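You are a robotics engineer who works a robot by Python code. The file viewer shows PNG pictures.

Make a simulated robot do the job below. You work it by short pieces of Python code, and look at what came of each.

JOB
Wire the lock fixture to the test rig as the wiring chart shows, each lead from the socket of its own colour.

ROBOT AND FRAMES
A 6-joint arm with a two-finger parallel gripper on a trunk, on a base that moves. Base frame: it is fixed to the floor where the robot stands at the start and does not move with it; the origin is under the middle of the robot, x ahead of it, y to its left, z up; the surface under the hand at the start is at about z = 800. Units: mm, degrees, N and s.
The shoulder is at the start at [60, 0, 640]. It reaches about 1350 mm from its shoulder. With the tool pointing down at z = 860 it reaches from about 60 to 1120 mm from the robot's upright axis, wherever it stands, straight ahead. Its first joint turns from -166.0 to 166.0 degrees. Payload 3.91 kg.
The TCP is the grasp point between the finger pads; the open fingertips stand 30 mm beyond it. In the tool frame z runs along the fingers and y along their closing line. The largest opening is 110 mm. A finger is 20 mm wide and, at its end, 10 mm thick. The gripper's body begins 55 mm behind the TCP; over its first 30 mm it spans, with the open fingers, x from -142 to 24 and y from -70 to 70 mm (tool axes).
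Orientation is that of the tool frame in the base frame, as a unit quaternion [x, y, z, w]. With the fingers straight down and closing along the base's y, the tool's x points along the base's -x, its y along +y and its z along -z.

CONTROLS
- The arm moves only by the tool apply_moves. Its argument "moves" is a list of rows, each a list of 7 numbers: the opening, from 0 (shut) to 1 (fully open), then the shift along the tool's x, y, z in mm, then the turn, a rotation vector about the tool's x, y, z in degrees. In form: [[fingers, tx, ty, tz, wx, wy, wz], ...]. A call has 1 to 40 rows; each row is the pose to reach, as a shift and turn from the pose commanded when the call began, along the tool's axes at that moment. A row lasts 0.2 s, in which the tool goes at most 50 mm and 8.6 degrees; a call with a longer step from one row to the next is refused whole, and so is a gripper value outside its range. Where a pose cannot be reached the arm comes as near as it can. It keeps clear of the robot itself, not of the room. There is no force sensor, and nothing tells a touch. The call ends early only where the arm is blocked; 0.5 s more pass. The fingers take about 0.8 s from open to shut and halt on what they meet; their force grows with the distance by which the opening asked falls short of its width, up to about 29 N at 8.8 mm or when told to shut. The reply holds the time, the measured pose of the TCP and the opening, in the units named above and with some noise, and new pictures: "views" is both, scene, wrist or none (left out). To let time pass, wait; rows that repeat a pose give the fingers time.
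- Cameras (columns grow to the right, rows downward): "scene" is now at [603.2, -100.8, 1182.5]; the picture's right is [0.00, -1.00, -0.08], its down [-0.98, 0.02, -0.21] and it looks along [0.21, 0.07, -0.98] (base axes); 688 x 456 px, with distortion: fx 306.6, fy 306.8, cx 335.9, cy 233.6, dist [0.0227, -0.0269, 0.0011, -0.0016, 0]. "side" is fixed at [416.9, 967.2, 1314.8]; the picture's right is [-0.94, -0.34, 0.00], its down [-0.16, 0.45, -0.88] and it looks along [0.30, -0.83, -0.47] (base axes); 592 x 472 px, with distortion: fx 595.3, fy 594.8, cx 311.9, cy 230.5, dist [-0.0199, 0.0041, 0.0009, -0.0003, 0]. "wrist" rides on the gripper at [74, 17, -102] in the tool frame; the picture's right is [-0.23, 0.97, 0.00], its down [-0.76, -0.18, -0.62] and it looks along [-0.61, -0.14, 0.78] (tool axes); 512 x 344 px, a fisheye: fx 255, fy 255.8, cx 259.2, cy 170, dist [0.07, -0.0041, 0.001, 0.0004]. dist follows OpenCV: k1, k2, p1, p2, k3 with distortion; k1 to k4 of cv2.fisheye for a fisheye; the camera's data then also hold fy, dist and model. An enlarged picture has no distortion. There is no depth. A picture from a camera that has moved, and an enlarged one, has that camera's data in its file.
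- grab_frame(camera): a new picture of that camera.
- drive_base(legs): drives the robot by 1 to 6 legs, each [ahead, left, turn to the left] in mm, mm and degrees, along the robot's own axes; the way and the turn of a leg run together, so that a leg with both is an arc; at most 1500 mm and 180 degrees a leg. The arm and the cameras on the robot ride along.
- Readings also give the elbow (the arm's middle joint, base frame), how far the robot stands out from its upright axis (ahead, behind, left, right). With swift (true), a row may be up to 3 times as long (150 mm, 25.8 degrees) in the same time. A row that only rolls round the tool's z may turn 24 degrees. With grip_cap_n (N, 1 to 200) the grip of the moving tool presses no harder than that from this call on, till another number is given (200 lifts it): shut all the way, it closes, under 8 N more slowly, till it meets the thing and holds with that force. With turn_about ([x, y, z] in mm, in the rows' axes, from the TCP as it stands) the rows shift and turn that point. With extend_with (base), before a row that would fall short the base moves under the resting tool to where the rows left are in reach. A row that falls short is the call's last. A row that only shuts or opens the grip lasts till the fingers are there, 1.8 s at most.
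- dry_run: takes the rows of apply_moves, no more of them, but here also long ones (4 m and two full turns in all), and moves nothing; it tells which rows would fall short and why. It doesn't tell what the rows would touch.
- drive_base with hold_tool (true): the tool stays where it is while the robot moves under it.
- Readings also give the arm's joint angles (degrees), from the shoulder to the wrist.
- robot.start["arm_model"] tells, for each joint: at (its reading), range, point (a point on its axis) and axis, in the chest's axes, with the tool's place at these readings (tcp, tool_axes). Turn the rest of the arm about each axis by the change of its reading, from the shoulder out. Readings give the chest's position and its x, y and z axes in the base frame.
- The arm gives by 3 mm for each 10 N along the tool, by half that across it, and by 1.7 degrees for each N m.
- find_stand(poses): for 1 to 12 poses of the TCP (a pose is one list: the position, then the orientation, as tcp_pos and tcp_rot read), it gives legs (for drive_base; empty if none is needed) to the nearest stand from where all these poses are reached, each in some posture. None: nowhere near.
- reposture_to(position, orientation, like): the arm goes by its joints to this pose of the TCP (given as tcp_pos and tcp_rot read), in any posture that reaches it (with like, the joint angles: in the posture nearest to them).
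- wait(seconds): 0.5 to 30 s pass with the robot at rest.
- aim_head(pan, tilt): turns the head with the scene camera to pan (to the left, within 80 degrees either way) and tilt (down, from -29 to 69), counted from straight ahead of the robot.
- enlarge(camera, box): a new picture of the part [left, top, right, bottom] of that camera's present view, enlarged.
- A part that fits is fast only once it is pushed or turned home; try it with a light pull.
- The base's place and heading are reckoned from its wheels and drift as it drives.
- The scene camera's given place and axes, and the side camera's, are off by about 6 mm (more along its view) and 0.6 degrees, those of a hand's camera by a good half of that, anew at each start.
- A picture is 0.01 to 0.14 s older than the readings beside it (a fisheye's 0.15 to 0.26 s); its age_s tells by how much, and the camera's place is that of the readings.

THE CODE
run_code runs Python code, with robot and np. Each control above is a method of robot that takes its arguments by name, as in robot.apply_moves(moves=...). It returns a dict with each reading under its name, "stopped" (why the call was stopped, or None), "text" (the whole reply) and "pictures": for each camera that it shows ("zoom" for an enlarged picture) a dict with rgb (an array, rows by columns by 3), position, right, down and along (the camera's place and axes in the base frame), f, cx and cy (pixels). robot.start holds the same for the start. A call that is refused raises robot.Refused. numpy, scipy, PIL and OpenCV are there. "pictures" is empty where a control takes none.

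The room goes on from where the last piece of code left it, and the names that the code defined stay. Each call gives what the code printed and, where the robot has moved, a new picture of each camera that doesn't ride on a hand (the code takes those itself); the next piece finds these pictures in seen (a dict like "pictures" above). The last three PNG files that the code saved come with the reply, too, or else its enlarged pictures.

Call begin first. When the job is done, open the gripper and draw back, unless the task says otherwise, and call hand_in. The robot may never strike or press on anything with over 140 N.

Request:
begin()

```text
The code runs in /workdir/runs/start0.
time_s: 0.0
tcp_pos: [474.8, -108.1, 1141.1]
tcp_rot: [0.0, 1.0, 0.001, 0.0]
grip_width: 110.2
joint angles: [14.6, -15.1, 0.0, 97.0, 0.0, 98.0, -14.6]
elbow: [-45.8, 30.5, 1225.4]
robot x, y, heading: [-0.9, -0.6, -0.1]
stands out: [618.0, 305.0, 305.0, 305.0]
chest position: [60.7, -0.5, 639.8]
chest axes: [[1.0, 0.0, -0.0017], [0.0, 1.0, 0.0002], [0.0017, -0.0002, 1.0]]
head pan, tilt: [4.4, -11.9]
at 0 s; pictures: scene, side
```

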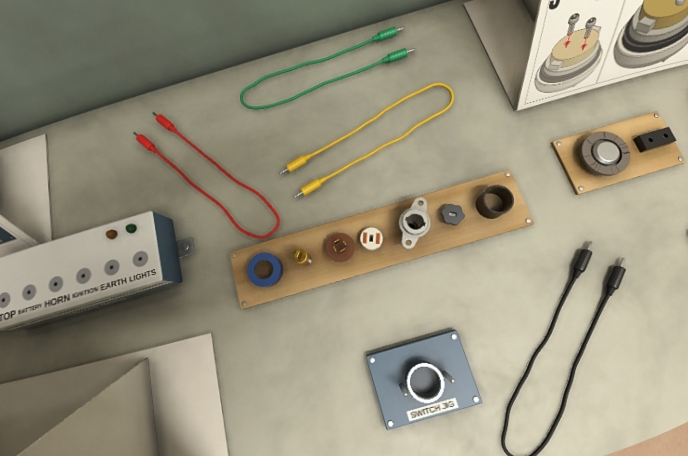

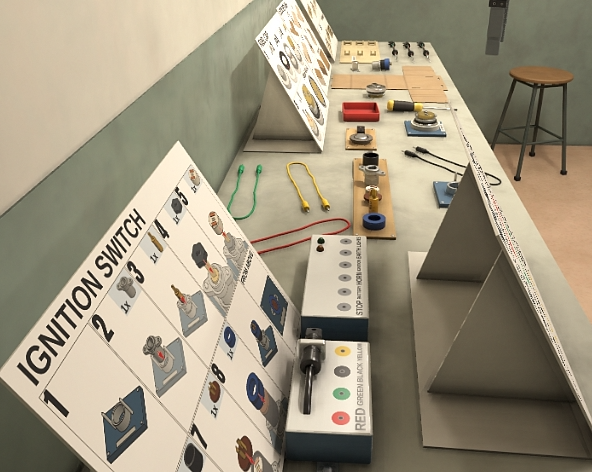

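```python
for k,v in robot.start.items():
    if k!='pictures': print(k, v)
for k,p in robot.start['pictures'].items():
    print(k, {a:(b if a!='rgb' else b.shape) for a,b in p.items()})
from PIL import Image
r=robot.grab_frame(camera='wrist')
p=r['pictures']['wrist']; print({a:(b if a!='rgb' else b.shape) for a,b in p.items()})
Image.fromarray(p['rgb']).save('w.png')
r=robot.enlarge(camera='side', box=[270,220,400,470]); Image.fromarray(r['pictures']['zoom']['rgb']).save('z1.png')
print({a:(b if a!='rgb' else b.shape) for a,b in r['pictures']['zoom'].items()})
```

```text
stopped None
text time_s: 0.0
tcp_pos: [474.8, -108.1, 1141.1]
tcp_rot: [0.0, 1.0, 0.001, 0.0]
grip_width: 110.2
joint angles: [14.6, -15.1, 0.0, 97.0, 0.0, 98.0, -14.6]
elbow: [-45.8, 30.5, 1225.4]
robot x, y, heading: [-0.9, -0.6, -0.1]
stands out: [618.0, 305.0, 305.0, 305.0]
chest position: [60.7, -0.5, 639.8]
chest axes: [[1.0, 0.0, -0.0017], [0.0, 1.0, 0.0002], [0.0017, -0.0002, 1.0]]
head pan, tilt: [4.4, -11.9]
time_s 0.0
tcp_pos [474.8, -108.1, 1141.1]
tcp_rot [0.0, 1.0, 0.001, 0.0]
grip_width 110.2
joint angles [14.6, -15.1, 0.0, 97.0, 0.0, 98.0, -14.6]
elbow [-45.8, 30.5, 1225.4]
robot x, y, heading [-0.9, -0.6, -0.1]
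stands out [618.0, 305.0, 305.0, 305.0]
chest position [60.7, -0.5, 639.8]
chest axes [[1.0, 0.0, -0.0017], [0.0, 1.0, 0.0002], [0.0017, -0.0002, 1.0]]
head pan, tilt [4.4, -11.9]
arm_model {'at': [14.6, -15.09, 0.0, 96.99, -0.03, 98.02, -14.62], 'range': [[-164.0, 164.0], [-84.0, 118.0], [0.0, 0.0], [2.0, 147.0], [-164.0, 164.0], [-115.0, 115.0], [-172.0, 172.0]], 'point': [[-0.8, 0.1, -149.4], [-1.1, 0.1, 0.6], [-46.2, 11.8, 172.3], [-108.2, 27.9, 584.8], [53.1, -14.2, 655.6], [409.5, -107.0, 708.6], [409.7, -107.1, 638.6]], 'axis': [[0.0017, -0.0002, -1.0], [0.2521, 0.9677, 0.0002], [0.0, 0.0, 0.0], [0.2521, 0.9677, 0.0002], [0.9578, -0.2495, 0.1426], [0.2522, 0.9677, -0.0003], [0.0028, -0.0011, -1.0]], 'slides': [False, False, False, False, False, False, False], 'tcp': [410.1, -107.2, 503.6], 'tool_axes': [[-1.0, -0.0002, -0.0028], [-0.0002, 1.0, -0.0011], [0.0028, -0.0011, -1.0]]}
scene {'position': array([ 603.2, -100.8, 1182.5]), 'right': array([ 2.000e-04, -9.971e-01, -7.560e-02]), 'down': array([-0.9785,  0.0154, -0.2058]), 'along': array([ 0.2064,  0.074 , -0.9757]), 'f': 306.6, 'cx': 335.9, 'cy': 233.6, 'fy': 306.8, 'dist': array([ 0.0227, -0.0269,  0.0011, -0.0016,  0.    ]), 'model': 'radial', 'age_s': 0.028, 'rgb': (456, 688, 3)}
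wrist {'position': array([ 399.4,  -90.8, 1242.7]), 'right': array([ 0.2275,  0.9738, -0.0025]), 'down': array([ 0.7624, -0.1765,  0.6226]), 'along': array([ 0.6058, -0.1436, -0.7825]), 'f': 255.0, 'cx': 259.2, 'cy': 170.0, 'fy': 255.8, 'dist': array([ 0.07  , -0.0041,  0.001 ,  0.0004]), 'model': 'fisheye', 'age_s': 0.225, 'rgb': (344, 512, 3)}
side {'position': array([ 416.9,  967.2, 1314.8]), 'right': array([-0.9418, -0.3362,  0.    ]), 'down': array([-0.1589,  0.4451, -0.8812]), 'along': array([ 0.2962, -0.83  , -0.4727]), 'f': 595.3, 'cx': 311.9, 'cy': 230.5, 'fy': 594.8, 'dist': array([-0.0199,  0.0041,  0.0009, -0.0003,  0.    ]), 'model': 'radial', 'age_s': 0.063, 'rgb': (472, 592, 3)}
{'position': array([ 399.4,  -90.8, 1242.7]), 'right': array([ 0.2275,  0.9738, -0.0025]), 'down': array([ 0.7624, -0.1765,  0.6226]), 'along': array([ 0.6058, -0.1436, -0.7825]), 'f': 255.0, 'cx': 259.2, 'cy': 170.0, 'fy': 255.8, 'dist': array([ 0.07  , -0.0041,  0.001 ,  0.0004]), 'model': 'fisheye', 'age_s': 0.225, 'rgb': (344, 512, 3)}
{'position': array([ 416.9,  967.2, 1314.8]), 'right': array([-0.9418, -0.3362,  0.    ]), 'down': array([-0.1589,  0.4451, -0.8812]), 'along': array([ 0.2962, -0.83  , -0.4727]), 'f': 1130.2, 'cx': 251.8, 'cy': 19.9, 'age_s': 0.063, 'rgb': (476, 592, 3)}
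at 0 s; pictures: w.png, z1.png
```

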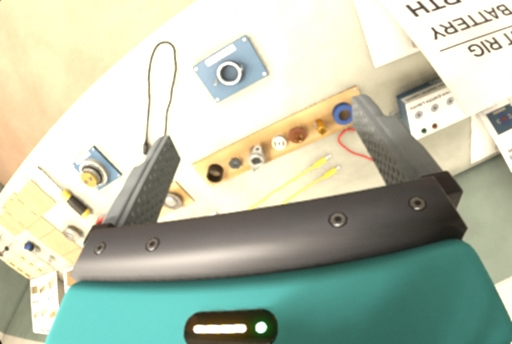

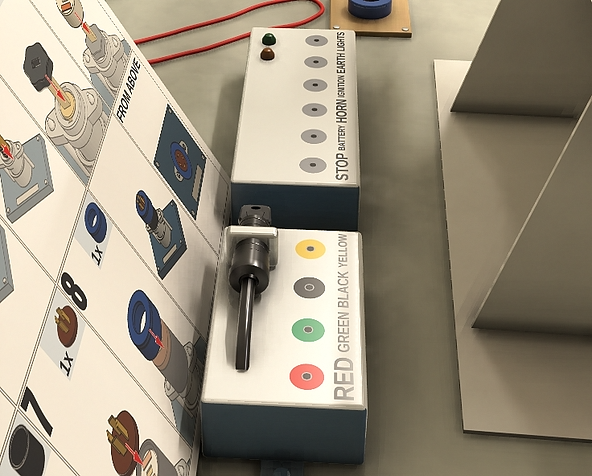

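```python
import cv2, time
from scipy.spatial.transform import Rotation as R
np.set_printoptions(precision=2, suppress=True, linewidth=160)
def ray(p,u,v):
    K=np.array([[p['f'],0,p['cx']],[0,p.get('fy',p['f']),p['cy']],[0,0,1.]])
    pt=np.array([[[u,v]]],float)
    m=p.get('model')
    if m=='fisheye': xy=cv2.fisheye.undistortPoints(pt,K,np.array(p['dist'],float).reshape(4,1))[0,0]
    elif m=='radial': xy=cv2.undistortPoints(pt,K,np.array(p['dist'],float))[0,0]
    else: xy=np.array([(u-p['cx'])/K[0,0],(v-p['cy'])/K[1,1]])
    d=xy[0]*np.array(p['right'])+xy[1]*np.array(p['down'])+np.array(p['along'])
    return np.array(p['position'],float), d/np.linalg.norm(d)
def onz(p,u,v,z):
    o,d=ray(p,u,v); return o+d*(z-o[2])/d[2]
def proj(p,X):
    X=np.atleast_2d(np.array(X,float))-np.array(p['position'])
    C=np.stack([X@np.array(p['right']),X@np.array(p['down']),X@np.array(p['along'])],1)
    K=np.array([[p['f'],0,p['cx']],[0,p.get('fy',p['f']),p['cy']],[0,0,1.]])
    m=p.get('model')
    if m=='fisheye': uv=cv2.fisheye.projectPoints(C[None],np.zeros(3),np.zeros(3),K,np.array(p['dist'],float).reshape(4,1))[0][0]
    else: uv=cv2.projectPoints(C,np.zeros(3),np.zeros(3),K,np.array(p['dist'],float) if m=='radial' else np.zeros(5))[0][:,0]
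    return uv.squeeze()
def tri(obs):
    A=np.zeros((3,3));b=np.zeros(3);rs=[]
    for p,u,v in obs:
        o,d=ray(p,u,v);M=np.eye(3)-np.outer(d,d);A+=M;b+=M@o;rs.append((o,M))
    X=np.linalg.solve(A,b)
    return X,[round(float(np.linalg.norm(M@(X-o))),1) for o,M in rs]
def save(p,name,s=1):
    im=Image.fromarray(p['rgb'] if isinstance(p,dict) else p)
    if s!=1: im=im.resize((int(im.width*s),int(im.height*s)),Image.LANCZOS)
    im.save(name)
def info(p): return {a:(b if a!='rgb' else b.shape) for a,b in p.items()}
S0=robot.start['pictures']
r=robot.apply_moves(moves=[[1,0,0,-25,0,0,0],[1,0,0,-50,0,0,0]],views='both')
print(r['text'])
for k,p in r['pictures'].items(): print(k,info(p))
save(r['pictures']['wrist'],'w.png',2)
```

```text
time_s: 2.0
tcp_pos: [472.6, -107.4, 1190.5]
tcp_rot: [0.0, 1.0, 0.001, -0.001]
grip_width: 110.2
joint angles: [14.5, -13.9, 0.0, 90.5, 0.0, 103.3, -14.6]
elbow: [-34.4, 24.4, 1228.8]
joints allow a turn about the tool's z of: [170.0, -140.0]
robot x, y, heading: [-0.9, -0.6, -0.1]
stands out: [616.0, 305.0, 305.0, 305.0]
chest position: [60.7, -0.5, 639.8]
chest axes: [[1.0, 0.0, -0.0017], [0.0, 1.0, 0.0002], [0.0017, -0.0002, 1.0]]
head pan, tilt: [4.4, -11.9]
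scene {'position': array([ 602.1, -100.1, 1233.1]), 'right': array([ 0.  , -1.  , -0.08]), 'down': array([-0.98,  0.02, -0.2 ]), 'along': array([ 0.21,  0.07, -0.98]), 'f': 306.6, 'cx': 335.9, 'cy': 233.6, 'fy': 306.8, 'dist': array([ 0.02, -0.03,  0.  , -0.  ,  0.  ]), 'model': 'radial', 'age_s': 0.034, 'rgb': (456, 688, 3)}
wrist {'position': array([ 398.2,  -90.1, 1294.5]), 'right': array([ 0.23,  0.97, -0.  ]), 'down': array([ 0.76, -0.18,  0.62]), 'along': array([ 0.61, -0.14, -0.78]), 'f': 255.0, 'cx': 259.2, 'cy': 170.0, 'fy': 255.8, 'dist': array([ 0.07, -0.  ,  0.  ,  0.  ]), 'model': 'fisheye', 'age_s': 0.231, 'rgb': (344, 512, 3)}
at 2 s; pictures: scene, side, w.png
```

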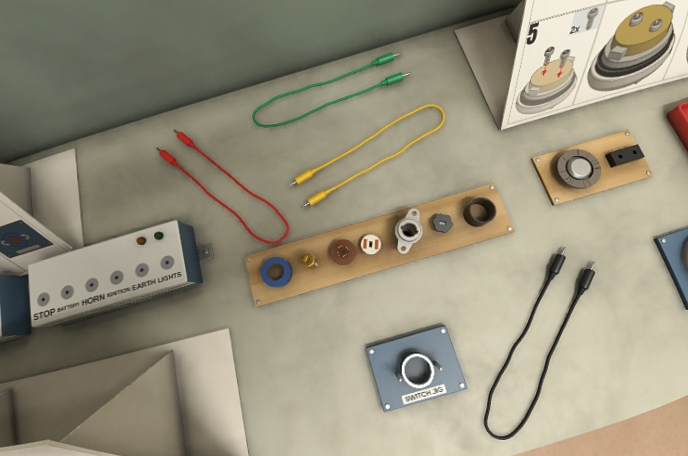

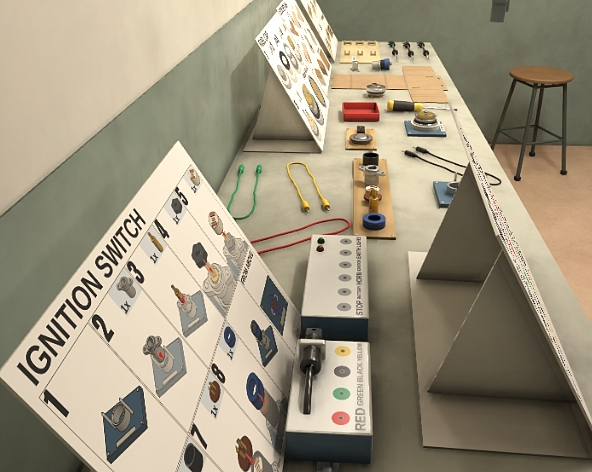

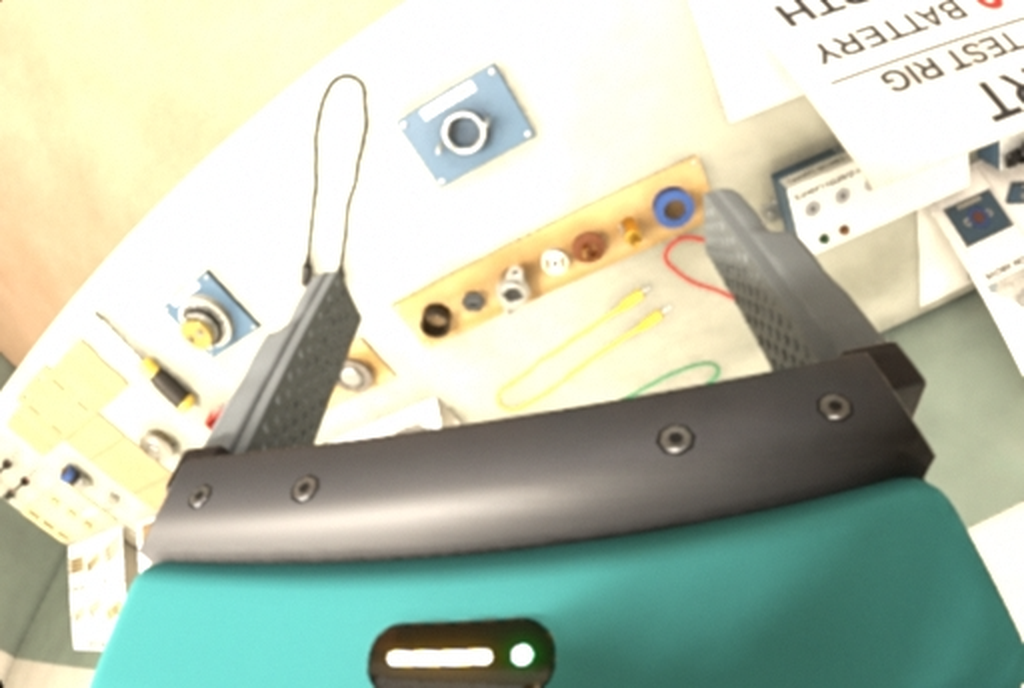

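```python
sd=seen['side']; sc=seen['scene']
for n,(u,v) in dict(cardbase1=(408,251),cardbase2=(422,446),cardbase3=(592,457),wall1=(240,155),board1=(355,238),board2=(396,238),rigfoot=(368,337),fixfoot=(373,462)).items():
    print(n,onz(sd,u,v,800))
for n,(u,v) in dict(cardbase1=(229,328),board1=(258,306),board2=(246,256),red1=(161,153),red2=(183,138),redloop=(275,243),y1=(303,177),y2=(316,197),yloop=(440,108),g1=(385,59),g2=(395,78),gloop=(255,118),b1=(556,263),b2=(585,280),bloop=(497,438),edge=(600,424),edge2=(688,392),wall1=(0,163),wall2=(400,45)).items():
    print(n,onz(sc,u,v,800))
print(tri([(sd,408,251),(sc,229,328)]))
print(tri([(sd,396,238),(sc,258,306)]))
print(tri([(sd,355,238),(sc,246,256)]))
print(tri([(sd,346,241),(sc,168,262)]))
print(tri([(sd,344,306),(sc,43,299)]))
print(tri([(sd,470,163),(sc,175,351)]))
```

```text
cardbase1 [558.73  77.96 800.  ]
cardbase2 [458.34 492.63 800.  ]
cardbase3 [282.98 446.89 800.  ]
wall1 [1030.86 -240.    800.  ]
board1 [657.38  64.1  800.  ]
board2 [588.3   39.42 800.  ]
rigfoot [562.98 328.75 800.  ]
fixfoot [503.46 531.47 800.  ]
cardbase1 [561.96  81.41 800.  ]
board1 [591.53  42.1  800.  ]
board2 [662.16  63.8  800.  ]
red1 [829.35 212.56 800.  ]
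red2 [854.15 178.77 800.  ]
redloop [680.73  21.82 800.  ]
y1 [781.82 -17.17 800.  ]
y2 [749.54 -37.45 800.  ]
yloop [ 887.87 -227.71  800.  ]
g1 [ 980.34 -147.01  800.  ]
g2 [ 944.42 -161.57  800.  ]
gloop [884.48  62.55 800.  ]
b1 [ 648.55 -363.9   800.  ]
b2 [ 625.78 -397.78  800.  ]
bloop [ 435.03 -265.4   800.  ]
edge [ 451.36 -391.2   800.  ]
edge2 [ 483.89 -511.78  800.  ]
wall1 [825.16 502.3  800.  ]
wall2 [1005.15 -172.06  800.  ]
(array([560.22,  80.57, 801.28]), [1.9, 1.9])
(array([589.77,  41.45, 801.02]), [1.8, 1.8])
(array([659.89,  63.36, 799.82]), [2.3, 2.3])
(array([649.09, 152.88, 842.32]), [0.5, 0.5])
(array([600.42, 325.25, 840.82]), [0.9, 0.9])
(array([516.79,  59.06, 960.48]), [40.5, 40.5])
at 2 s; pictures: none, as the robot has not moved
```

```python
class St: pass
st=St()
st.p=np.array([473.6,-107.7,1191.0]); st.R=R.from_quat([0,1,0.001,0]); st.g=1.0
RD=R.from_quat([0,1,0,0])
def meas(r): return np.array(r['tcp_pos']),R.from_quat(r['tcp_rot'])
def rows_for(way,speed=40,rspeed=7.5,p0=None,R0=None,g0=None):
    p0=st.p if p0 is None else p0; R0=st.R if R0 is None else R0; g=st.g if g0 is None else g0
    out=[];pc,Rc=p0,R0
    for w in way:
        p=np.array(w[0],float) if w[0] is not None else pc
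        Rr=w[1] if len(w)>1 and w[1] is not None else Rc
        if len(w)>2 and w[2] is not None: g=w[2]
        sp=w[3] if len(w)>3 else speed
        rv=(Rc.inv()*Rr).as_rotvec()
        n=max(1,int(np.ceil(np.linalg.norm(p-pc)/sp)),int(np.ceil(np.degrees(np.linalg.norm(rv))/rspeed)))
        for i in range(1,n+1):
            out.append((pc+(p-pc)*i/n,Rc*R.from_rotvec(rv*i/n),g))
        pc,Rc=p,Rr
    return out
def rel(poses,p0,R0):
    return [[float(g)]+[float(x) for x in R0.inv().apply(p-p0)]+[float(x) for x in np.degrees((R0.inv()*Rr).as_rotvec())] for p,Rr,g in poses]
def run(poses,views=None,quiet=False,**kw):
    r=None
    for i in range(0,len(poses),40):
        ch=poses[i:i+40]
        a=dict(kw)
        if views and i+40>=len(poses): a['views']=views
        r=robot.apply_moves(moves=rel(ch,st.p,st.R),**a)
        pm,Rm=meas(r)
        st.p,st.R,st.g=ch[-1]
        st.last=r
        e=pm-st.p; er=np.degrees((Rm*st.R.inv()).as_rotvec())
        if r['stopped'] or np.linalg.norm(e)>15:
            print('STOP/short',r['stopped'],r['text']); st.p,st.R=pm,Rm
            raise RuntimeError('stopped')
    if not quiet: print('t',r['time_s'],'pos',pm,'err',e,'rot err',er,'grip',r['grip_width'],'j',r['joint angles'])
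    return r
def go(*way,speed=40,rspeed=7.5,views=None,quiet=False,**kw):
    return run(rows_for(way,speed,rspeed),views,quiet,**kw)
def dry(*way):
    ps=rows_for(way,150,25)
    r=robot.dry_run(moves=rel(ps,st.p,st.R)); print(r['text']); return r
def ori(yaw=0,pitch=0,roll=0):
    # yaw about z (left +), pitch: fingers lean forward (+), roll: fingers lean left(+)
    return R.from_euler('z',yaw,degrees=True)*R.from_euler('y',-pitch,degrees=True)*R.from_euler('x',roll,degrees=True)*RD
print(ori(15,20).apply([0,0,1]))
dry(([170,130,1270],ori(15,15)))
```

```text
[ 0.33  0.09 -0.94]
every row is in reach
at 2 s; pictures: scene, side
```

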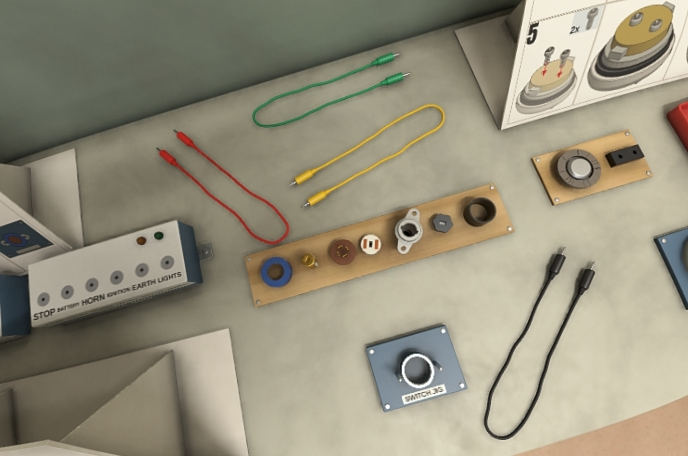

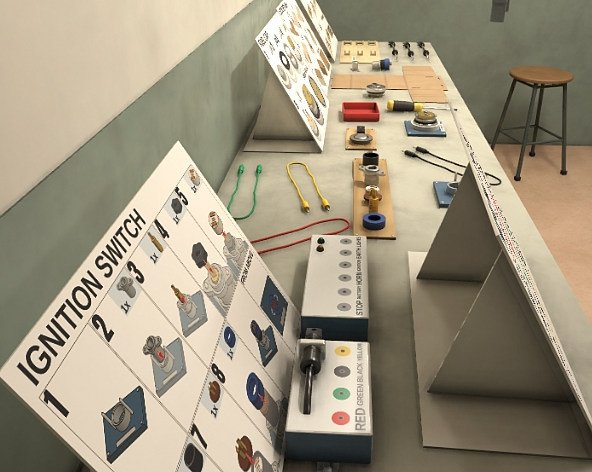

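```python
r=go(([440,-107,1290],None),([130,130,1290],ori(15,20)),views='both')
save(r['pictures']['wrist'],'w.png',2)
print(info(r['pictures']['scene']))
```

```text
t 7.3 pos [ 136.5  125.7 1289. ] err [ 6.5 -4.3 -1. ] rot err [ 0.2   0.76 -0.13] grip 110.2 j [-84.6, -37.1, 0.0, 93.4, -19.9, 115.1, 60.0]
{'position': array([ 240. ,  159. , 1370.7]), 'right': array([ 0.28, -0.96, -0.08]), 'down': array([-0.83, -0.2 , -0.52]), 'along': array([ 0.48,  0.21, -0.85]), 'f': 306.6, 'cx': 335.9, 'cy': 233.6, 'fy': 306.8, 'dist': array([ 0.02, -0.03,  0.  , -0.  ,  0.  ]), 'model': 'radial', 'age_s': 0.056, 'rgb': (456, 688, 3)}
at 7 s; pictures: scene, side, w.png
```

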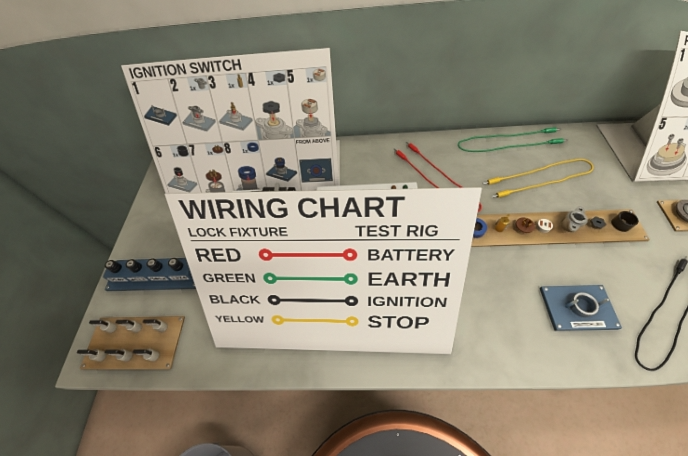

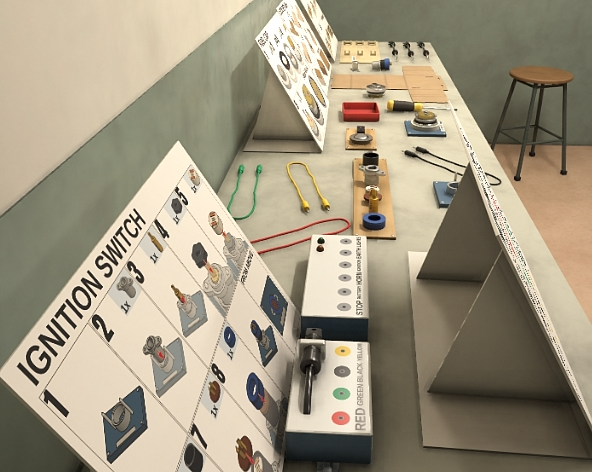

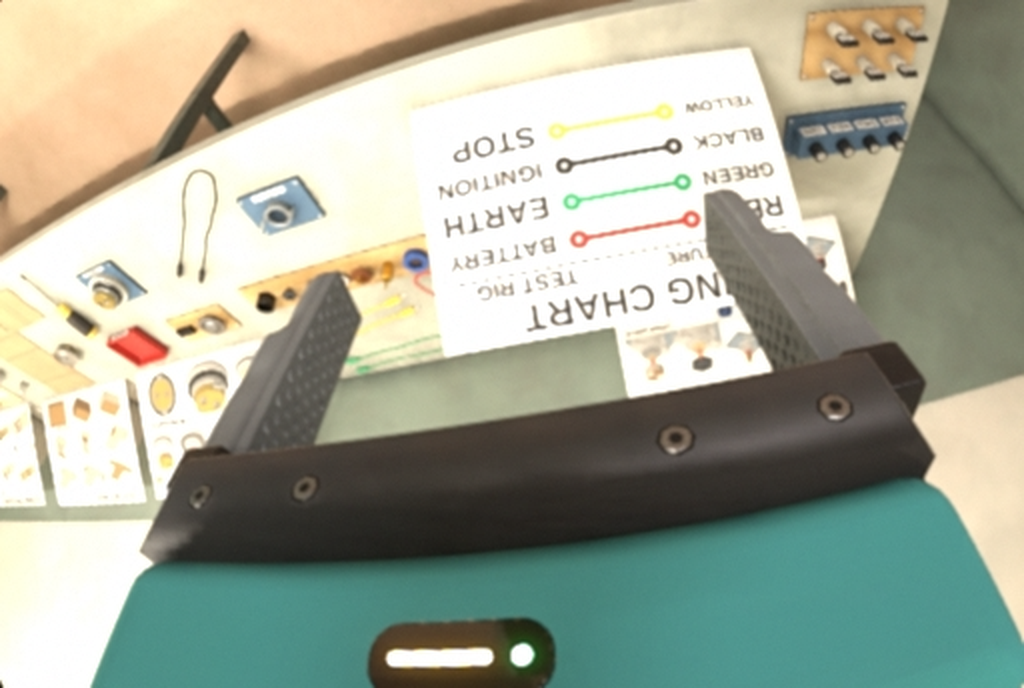

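```python
A1=seen['scene']; sd=seen['side']
r=robot.enlarge(camera='scene',box=[150,160,500,380]); save(r['pictures']['zoom'],'z1.png')
print('chart top right',tri([(A1,481,188),(sd,452,108)]))
print('chart bottom right',onz(A1,452,353,802),'bottom left',onz(A1,215,347,802))
print('ign top right',tri([(A1,330,48),(sd,179,141)]))
print('ign top left',tri([(A1,122,65),(sd,0,372)]))
print('edge',onz(A1,55,388,800),onz(A1,688,386,800), 'wall',onz(A1,600,124,800),onz(A1,340,136,800))
print(r['text'])
```

```text
chart top right (array([ 514.87,   78.5 , 1060.  ]), [4.5, 4.5])
chart bottom right [377.71  38.5  802.  ] bottom left [277.04 446.48 802.  ]
ign top right (array([ 807.74,  359.78, 1061.06]), [2.9, 2.9])
ign top left (array([ 698.25,  762.55, 1057.23]), [2.0, 2.0])
edge [133.65 700.89 800.  ] [ 419.9  -332.06  800.  ] wall [1032.36 -268.02  800.  ] [859.91 373.77 800.  ]
1.97 times; it has an f, cx and cy of its own
at 7 s; pictures: z1.png
```

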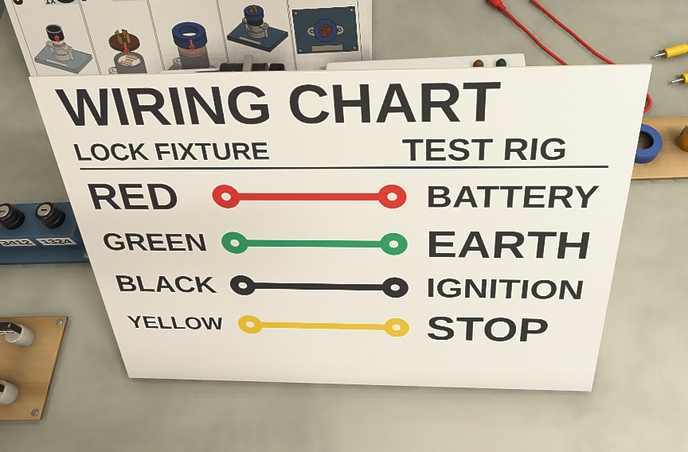

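```python
BA=14.8
RB=R.from_euler('z',BA,degrees=True)
def B(n,t,z): return RB.apply([n,t,z])
def toB(p): return RB.inv().apply(np.array(p,float))
r=go(([440,-107,1290],ori(15,0)),([640,-120,1200],ori(15,0)),([640,-120,1000],ori(15,0)),views='both')
A2=r['pictures']['scene']
print(r['text'])
```

```text
t 14.2 pos [ 644.2 -125.2  994.1] err [ 4.2 -5.2 -5.9] rot err [ 0.38  0.63 -0.18] grip 110.2 j [12.1, 0.3, 0.0, 97.8, 0.2, 82.6, -27.0]
time_s: 14.2
tcp_pos: [644.2, -125.2, 994.1]
tcp_rot: [-0.129, 0.992, 0.004, -0.005]
grip_width: 110.2
joint angles: [12.1, 0.3, 0.0, 97.8, 0.2, 82.6, -27.0]
elbow: [105.2, -11.4, 1231.7]
joints allow a turn about the tool's z of: [200.0, -140.0]
robot x, y, heading: [-0.9, -0.6, -0.1]
stands out: [792.0, 305.0, 305.0, 305.0]
chest position: [61.3, -1.2, 639.3]
chest axes: [[1.0, 0.0, -0.003], [0.0, 1.0, 0.0004], [0.003, -0.0004, 1.0]]
head pan, tilt: [4.4, -11.9]
at 14 s; pictures: scene, side
```

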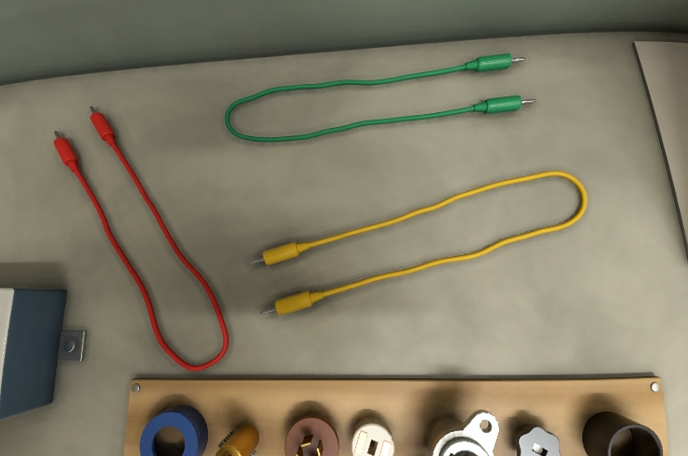

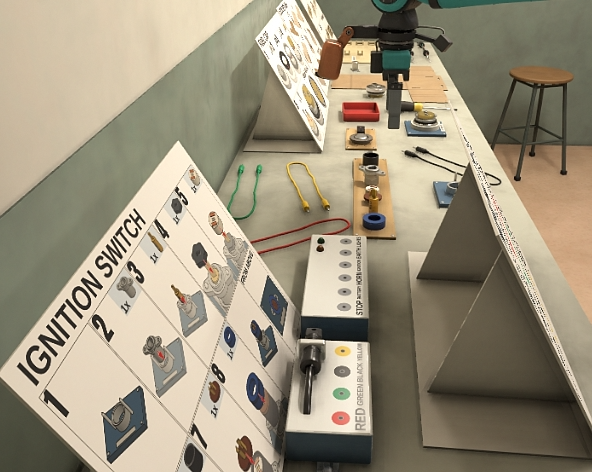

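```python
r=robot.enlarge(camera='side',box=[300,0,470,135]); H1=r['pictures']['zoom']; save(H1,'z1.png',2); print(info(H1))
r=robot.enlarge(camera='scene',box=[235,230,350,330]); Y1=r['pictures']['zoom']; save(Y1,'z2.png'); print(info(Y1))
r=robot.enlarge(camera='scene',box=[30,95,145,185]); R1=r['pictures']['zoom']; save(R1,'z3.png'); print(info(R1))
```

```text
{'position': array([ 416.9,  967.2, 1314.8]), 'right': array([-0.94, -0.34,  0.  ]), 'down': array([-0.16,  0.45, -0.88]), 'along': array([ 0.3 , -0.83, -0.47]), 'f': 2062.6, 'cx': 41.1, 'cy': 805.7, 'age_s': 0.059, 'rgb': (476, 592, 3)}
{'position': array([ 768.6,  -85.6, 1034.6]), 'right': array([ 0.25, -0.96, -0.09]), 'down': array([-0.95, -0.23, -0.2 ]), 'along': array([ 0.17,  0.13, -0.98]), 'f': 1391.7, 'cx': 540.2, 'cy': 16.3, 'age_s': 0.057, 'rgb': (452, 688, 3)}
{'position': array([ 768.6,  -85.6, 1034.6]), 'right': array([ 0.25, -0.96, -0.09]), 'down': array([-0.95, -0.23, -0.2 ]), 'along': array([ 0.17,  0.13, -0.98]), 'f': 1508.0, 'cx': 1568.4, 'cy': 690.4, 'age_s': 0.057, 'rgb': (452, 688, 3)}
at 14 s; pictures: z1.png, z2.png, z3.png
```

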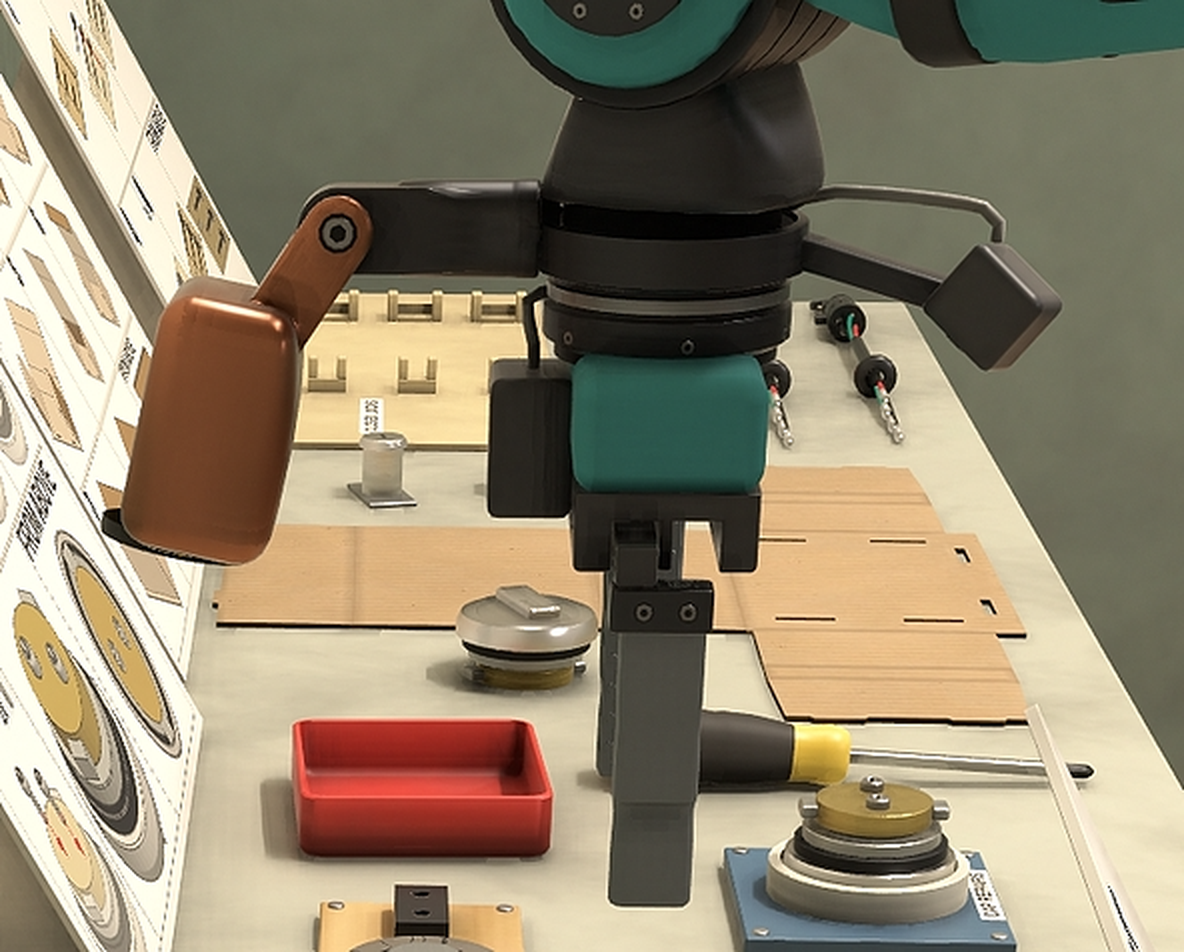

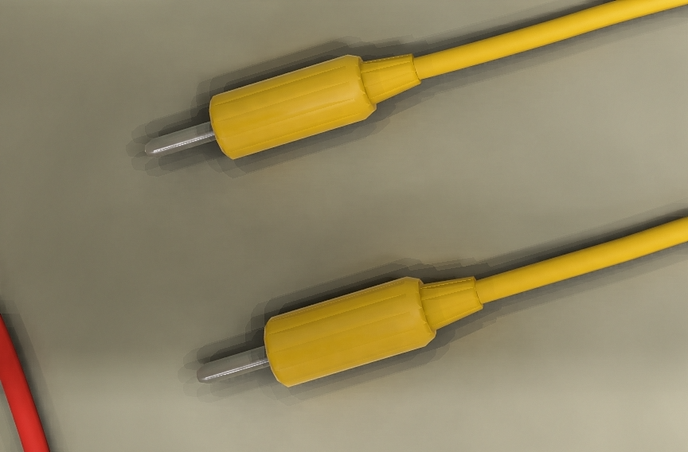

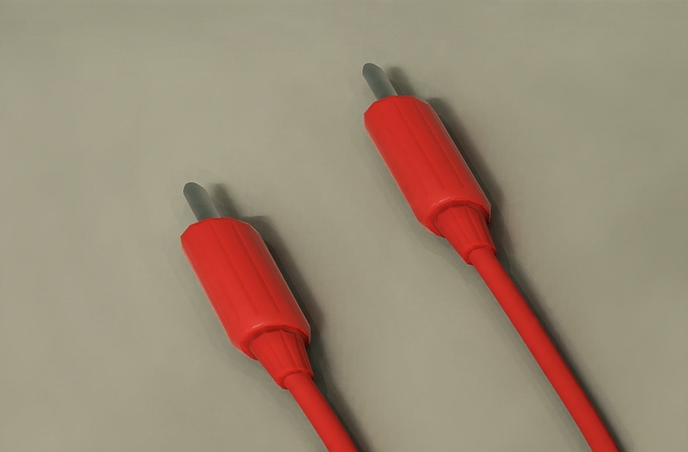

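```python
def onplane(p,u,v,X0,nrm):
    o,d=ray(p,u,v); return o+d*((np.array(X0)-o)@nrm)/(d@nrm)
pm,Rm=meas(st.last)
for n,(u,v,y) in dict(tipL=(608,903,55),tipR=(690,903,55),head1=(103,530,10),head2=(240,563,15),head3=(160,310,20),hinge=(337,232,20),cam1=(990,370,25),cam2=(1062,305,25),cam3=(990,240,25),body1=(572,570,60),body2=(757,572,60),box=(488,515,20),wristL=(545,200,0),wristR=(825,190,0),joint=(630,107,45),fore=(950,65,0),fore2=(1180,48,0)).items():
    X=onplane(H1,u/2,v/2,pm+Rm.apply([0,y,0]),Rm.apply([0,1,0])); print(n,Rm.inv().apply(X-pm))
for n,(u,v) in dict(tip=(197,376),front=(273,353),rear=(430,311),sr=(480,289),w1=(330,301),w2=(352,366),p1=(240,353),p2=(246,373)).items(): print(n,toB(onz(Y1,u,v,806)))
def intool(p,r):
    pm,Rm=meas(r); Ri=Rm.inv()
    return Ri.apply(p['position']-pm),Ri.apply(p['along']),Ri.apply(p['right'])
r=robot.aim_head(pan=0,tilt=55); print(r['text']); print(intool(r['pictures']['scene'],r)); save(r['pictures']['scene'],'s1.png')
r=robot.enlarge(camera='side',box=[300,0,470,135]); H2=r['pictures']['zoom']; save(H2,'z1.png',1.5)
```

```text
tipL [-9.57 55.   30.65]
tipR [11.94 55.   30.24]
head1 [-146.78   10.    -55.45]
head2 [-109.82   15.    -48.3 ]
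head3 [-130.88   20.   -114.31]
hinge [ -85.64   20.   -133.9 ]
cam1 [  81.14   25.   -101.89]
cam2 [  97.57   25.   -118.02]
cam3 [  78.2    25.   -133.69]
body1 [-23.31  60.   -58.26]
body2 [ 23.23  60.   -58.32]
box [-44.61  20.   -62.81]
wristL [ -32.77    0.   -138.9 ]
wristR [  38.47    0.   -141.7 ]
joint [ -14.01   45.   -167.7 ]
fore [  67.4    -0.   -171.99]
fore2 [ 123.96   -0.   -176.14]
tip [ 708.28 -203.28  806.  ]
front [ 711.96 -215.8   806.  ]
rear [ 718.65 -241.55  806.  ]
sr [ 722.15 -249.71  806.  ]
w1 [ 720.25 -225.    806.  ]
w2 [ 709.94 -228.92  806.  ]
p1 [ 711.94 -210.3   806.  ]
p2 [ 708.78 -211.43  806.  ]
time_s: 15.7
tcp_pos: [644.5, -126.1, 995.2]
tcp_rot: [-0.129, 0.992, 0.004, -0.005]
grip_width: 110.2
joint angles: [12.2, 0.2, 0.0, 97.7, 0.2, 82.6, -27.0]
elbow: [105.2, -11.4, 1231.7]
robot x, y, heading: [-0.9, -0.6, -0.1]
stands out: [760.0, 305.0, 305.0, 305.0]
chest position: [61.3, -1.2, 639.3]
chest axes: [[1.0, 0.0, -0.003], [0.0, 1.0, 0.0004], [0.003, -0.0004, 1.0]]
head pan, tilt: [1.6, 31.0]
cut short: leg 1
(array([-57.32,   3.48, -34.48]), array([0.52, 0.02, 0.86]), array([ 0.  , -1.  ,  0.03]))
at 16 s; pictures: scene, side, s1.png, z1.png
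```

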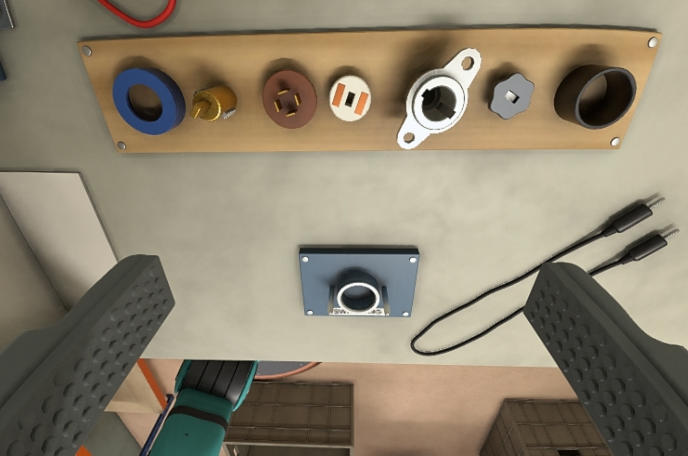

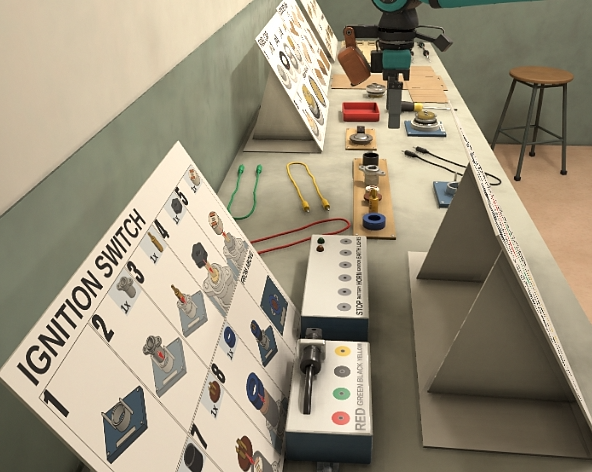

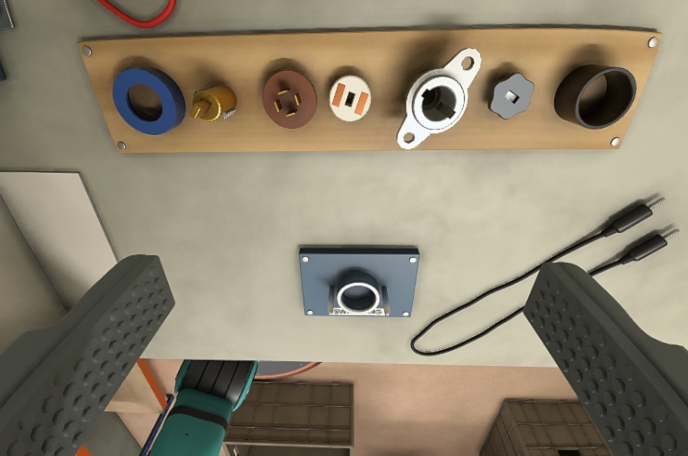

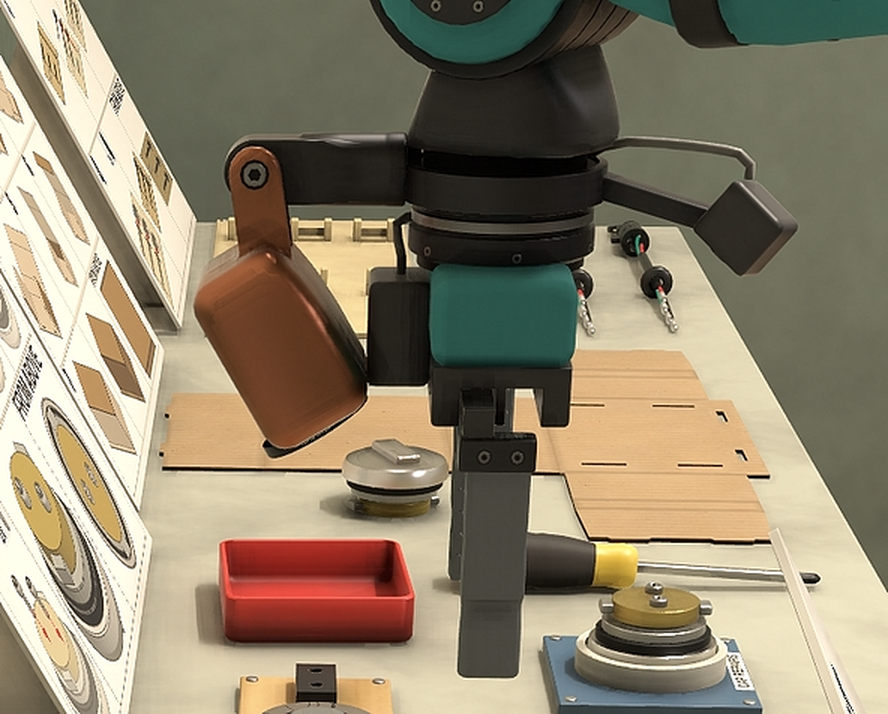

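```python
r=robot.aim_head(pan=0,tilt=26); print(r['head pan, tilt'],r['stopped'],intool(r['pictures']['scene'],r))
def sync(n=3):
    ps=[];qs=[]
    for i in range(n):
        r=robot.wait(seconds=0.5); ps.append(r['tcp_pos']); qs.append(r['tcp_rot'])
    print(np.std(ps,0),np.mean(ps,0)-st.p)
    st.p=np.mean(ps,0); st.R=R.from_quat(qs).mean()
sync(5)
r=go(([640,-120,1160],ori(BA,0)),(B(715,90,1130),ori(BA,26)),views='both')
A3=r['pictures']['scene']; save(r['pictures']['wrist'],'w.png',2)
```

```text
[0.1, 26.0] None (array([-65.87,   0.9 , -32.38]), array([0.44, 0.  , 0.9 ]), array([ 0., -1.,  0.]))
[0. 0. 0.] [ 4.5 -6.1 -4.8]
t 23.6 pos [ 666.4  269.8 1127. ] err [-1.89  0.14 -3.  ] rot err [-0.16 -0.13  0.25] grip 110.2 j [-25.5, -1.6, 0.0, 88.1, -5.2, 67.9, 11.4]
at 24 s; pictures: scene, side, w.png
```

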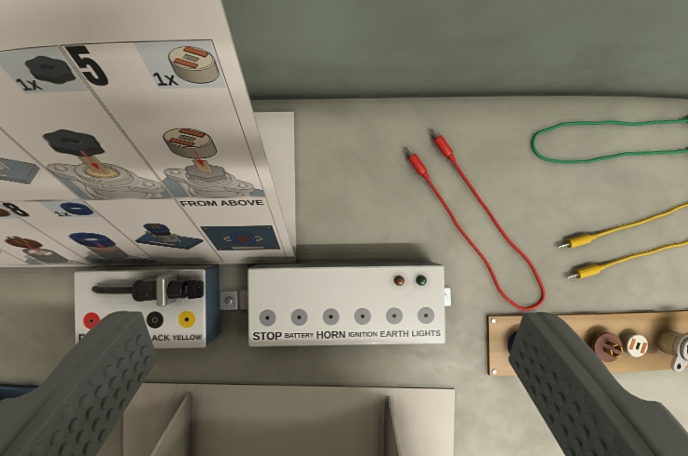

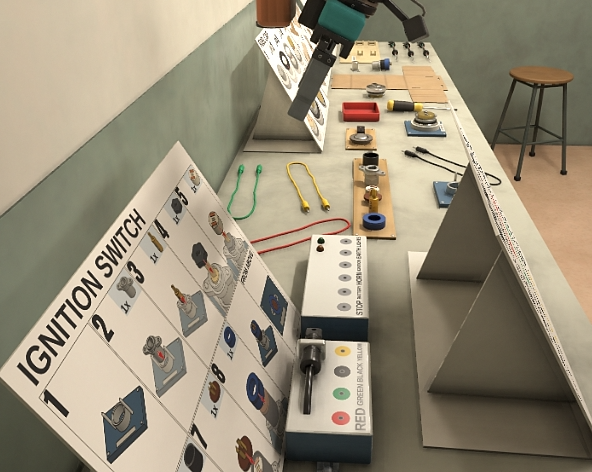

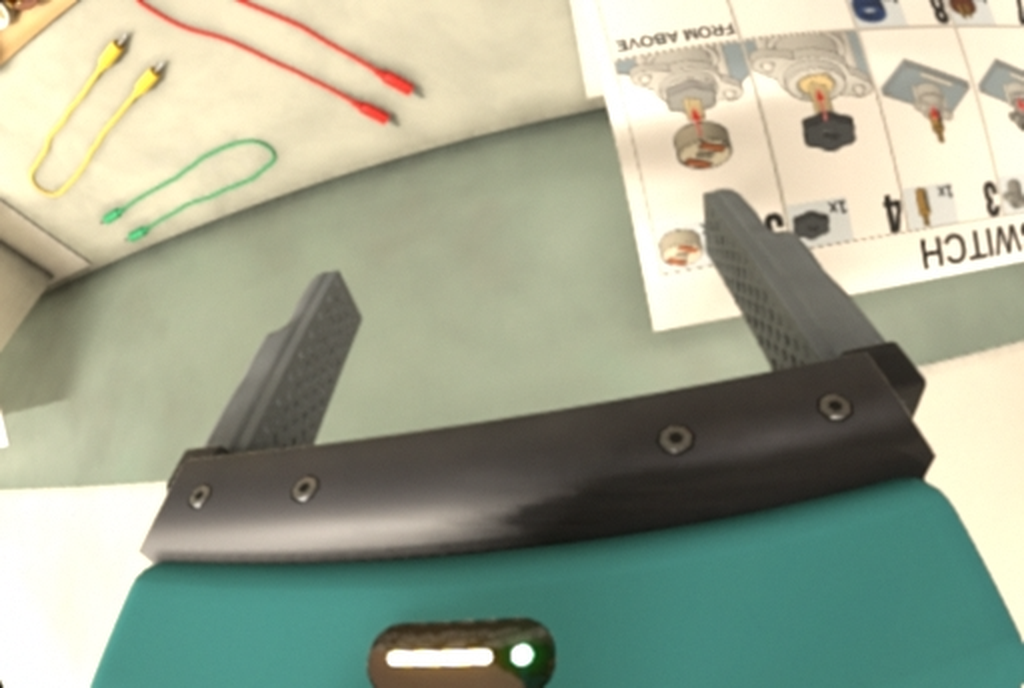

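```python
def zoom(cam,box,name=None,s=1):
    p=robot.enlarge(camera=cam,box=[int(round(b)) for b in box])['pictures']['zoom']
    if name: save(p,name,s)
    return p
Zr1=zoom('scene',[235,230,465,380],'z1.png')
Zf1=zoom('scene',[60,240,240,360])
r=go((B(715,300,1130),ori(BA,26)),views='scene')
A4=r['pictures']['scene']
uv=proj(A4,B(680,305,842)); print(uv)
Zf2=zoom('scene',[uv[0]-100,uv[1]-66,uv[0]+100,uv[1]+66],'z2.png')
Zs=zoom('side',[275,315,395,472],'z3.png',1.5)
```

```text
t 25.4 pos [ 615.6  472.8 1127.4] err [ 0.96  0.11 -2.6 ] rot err [-0.35 -0.16  0.09] grip 110.2 j [-44.0, 5.6, 0.0, 79.9, -13.3, 71.8, 30.6]
[330.04 305.6 ]
at 25 s; pictures: scene, side, z1.png, z2.png, z3.png
```

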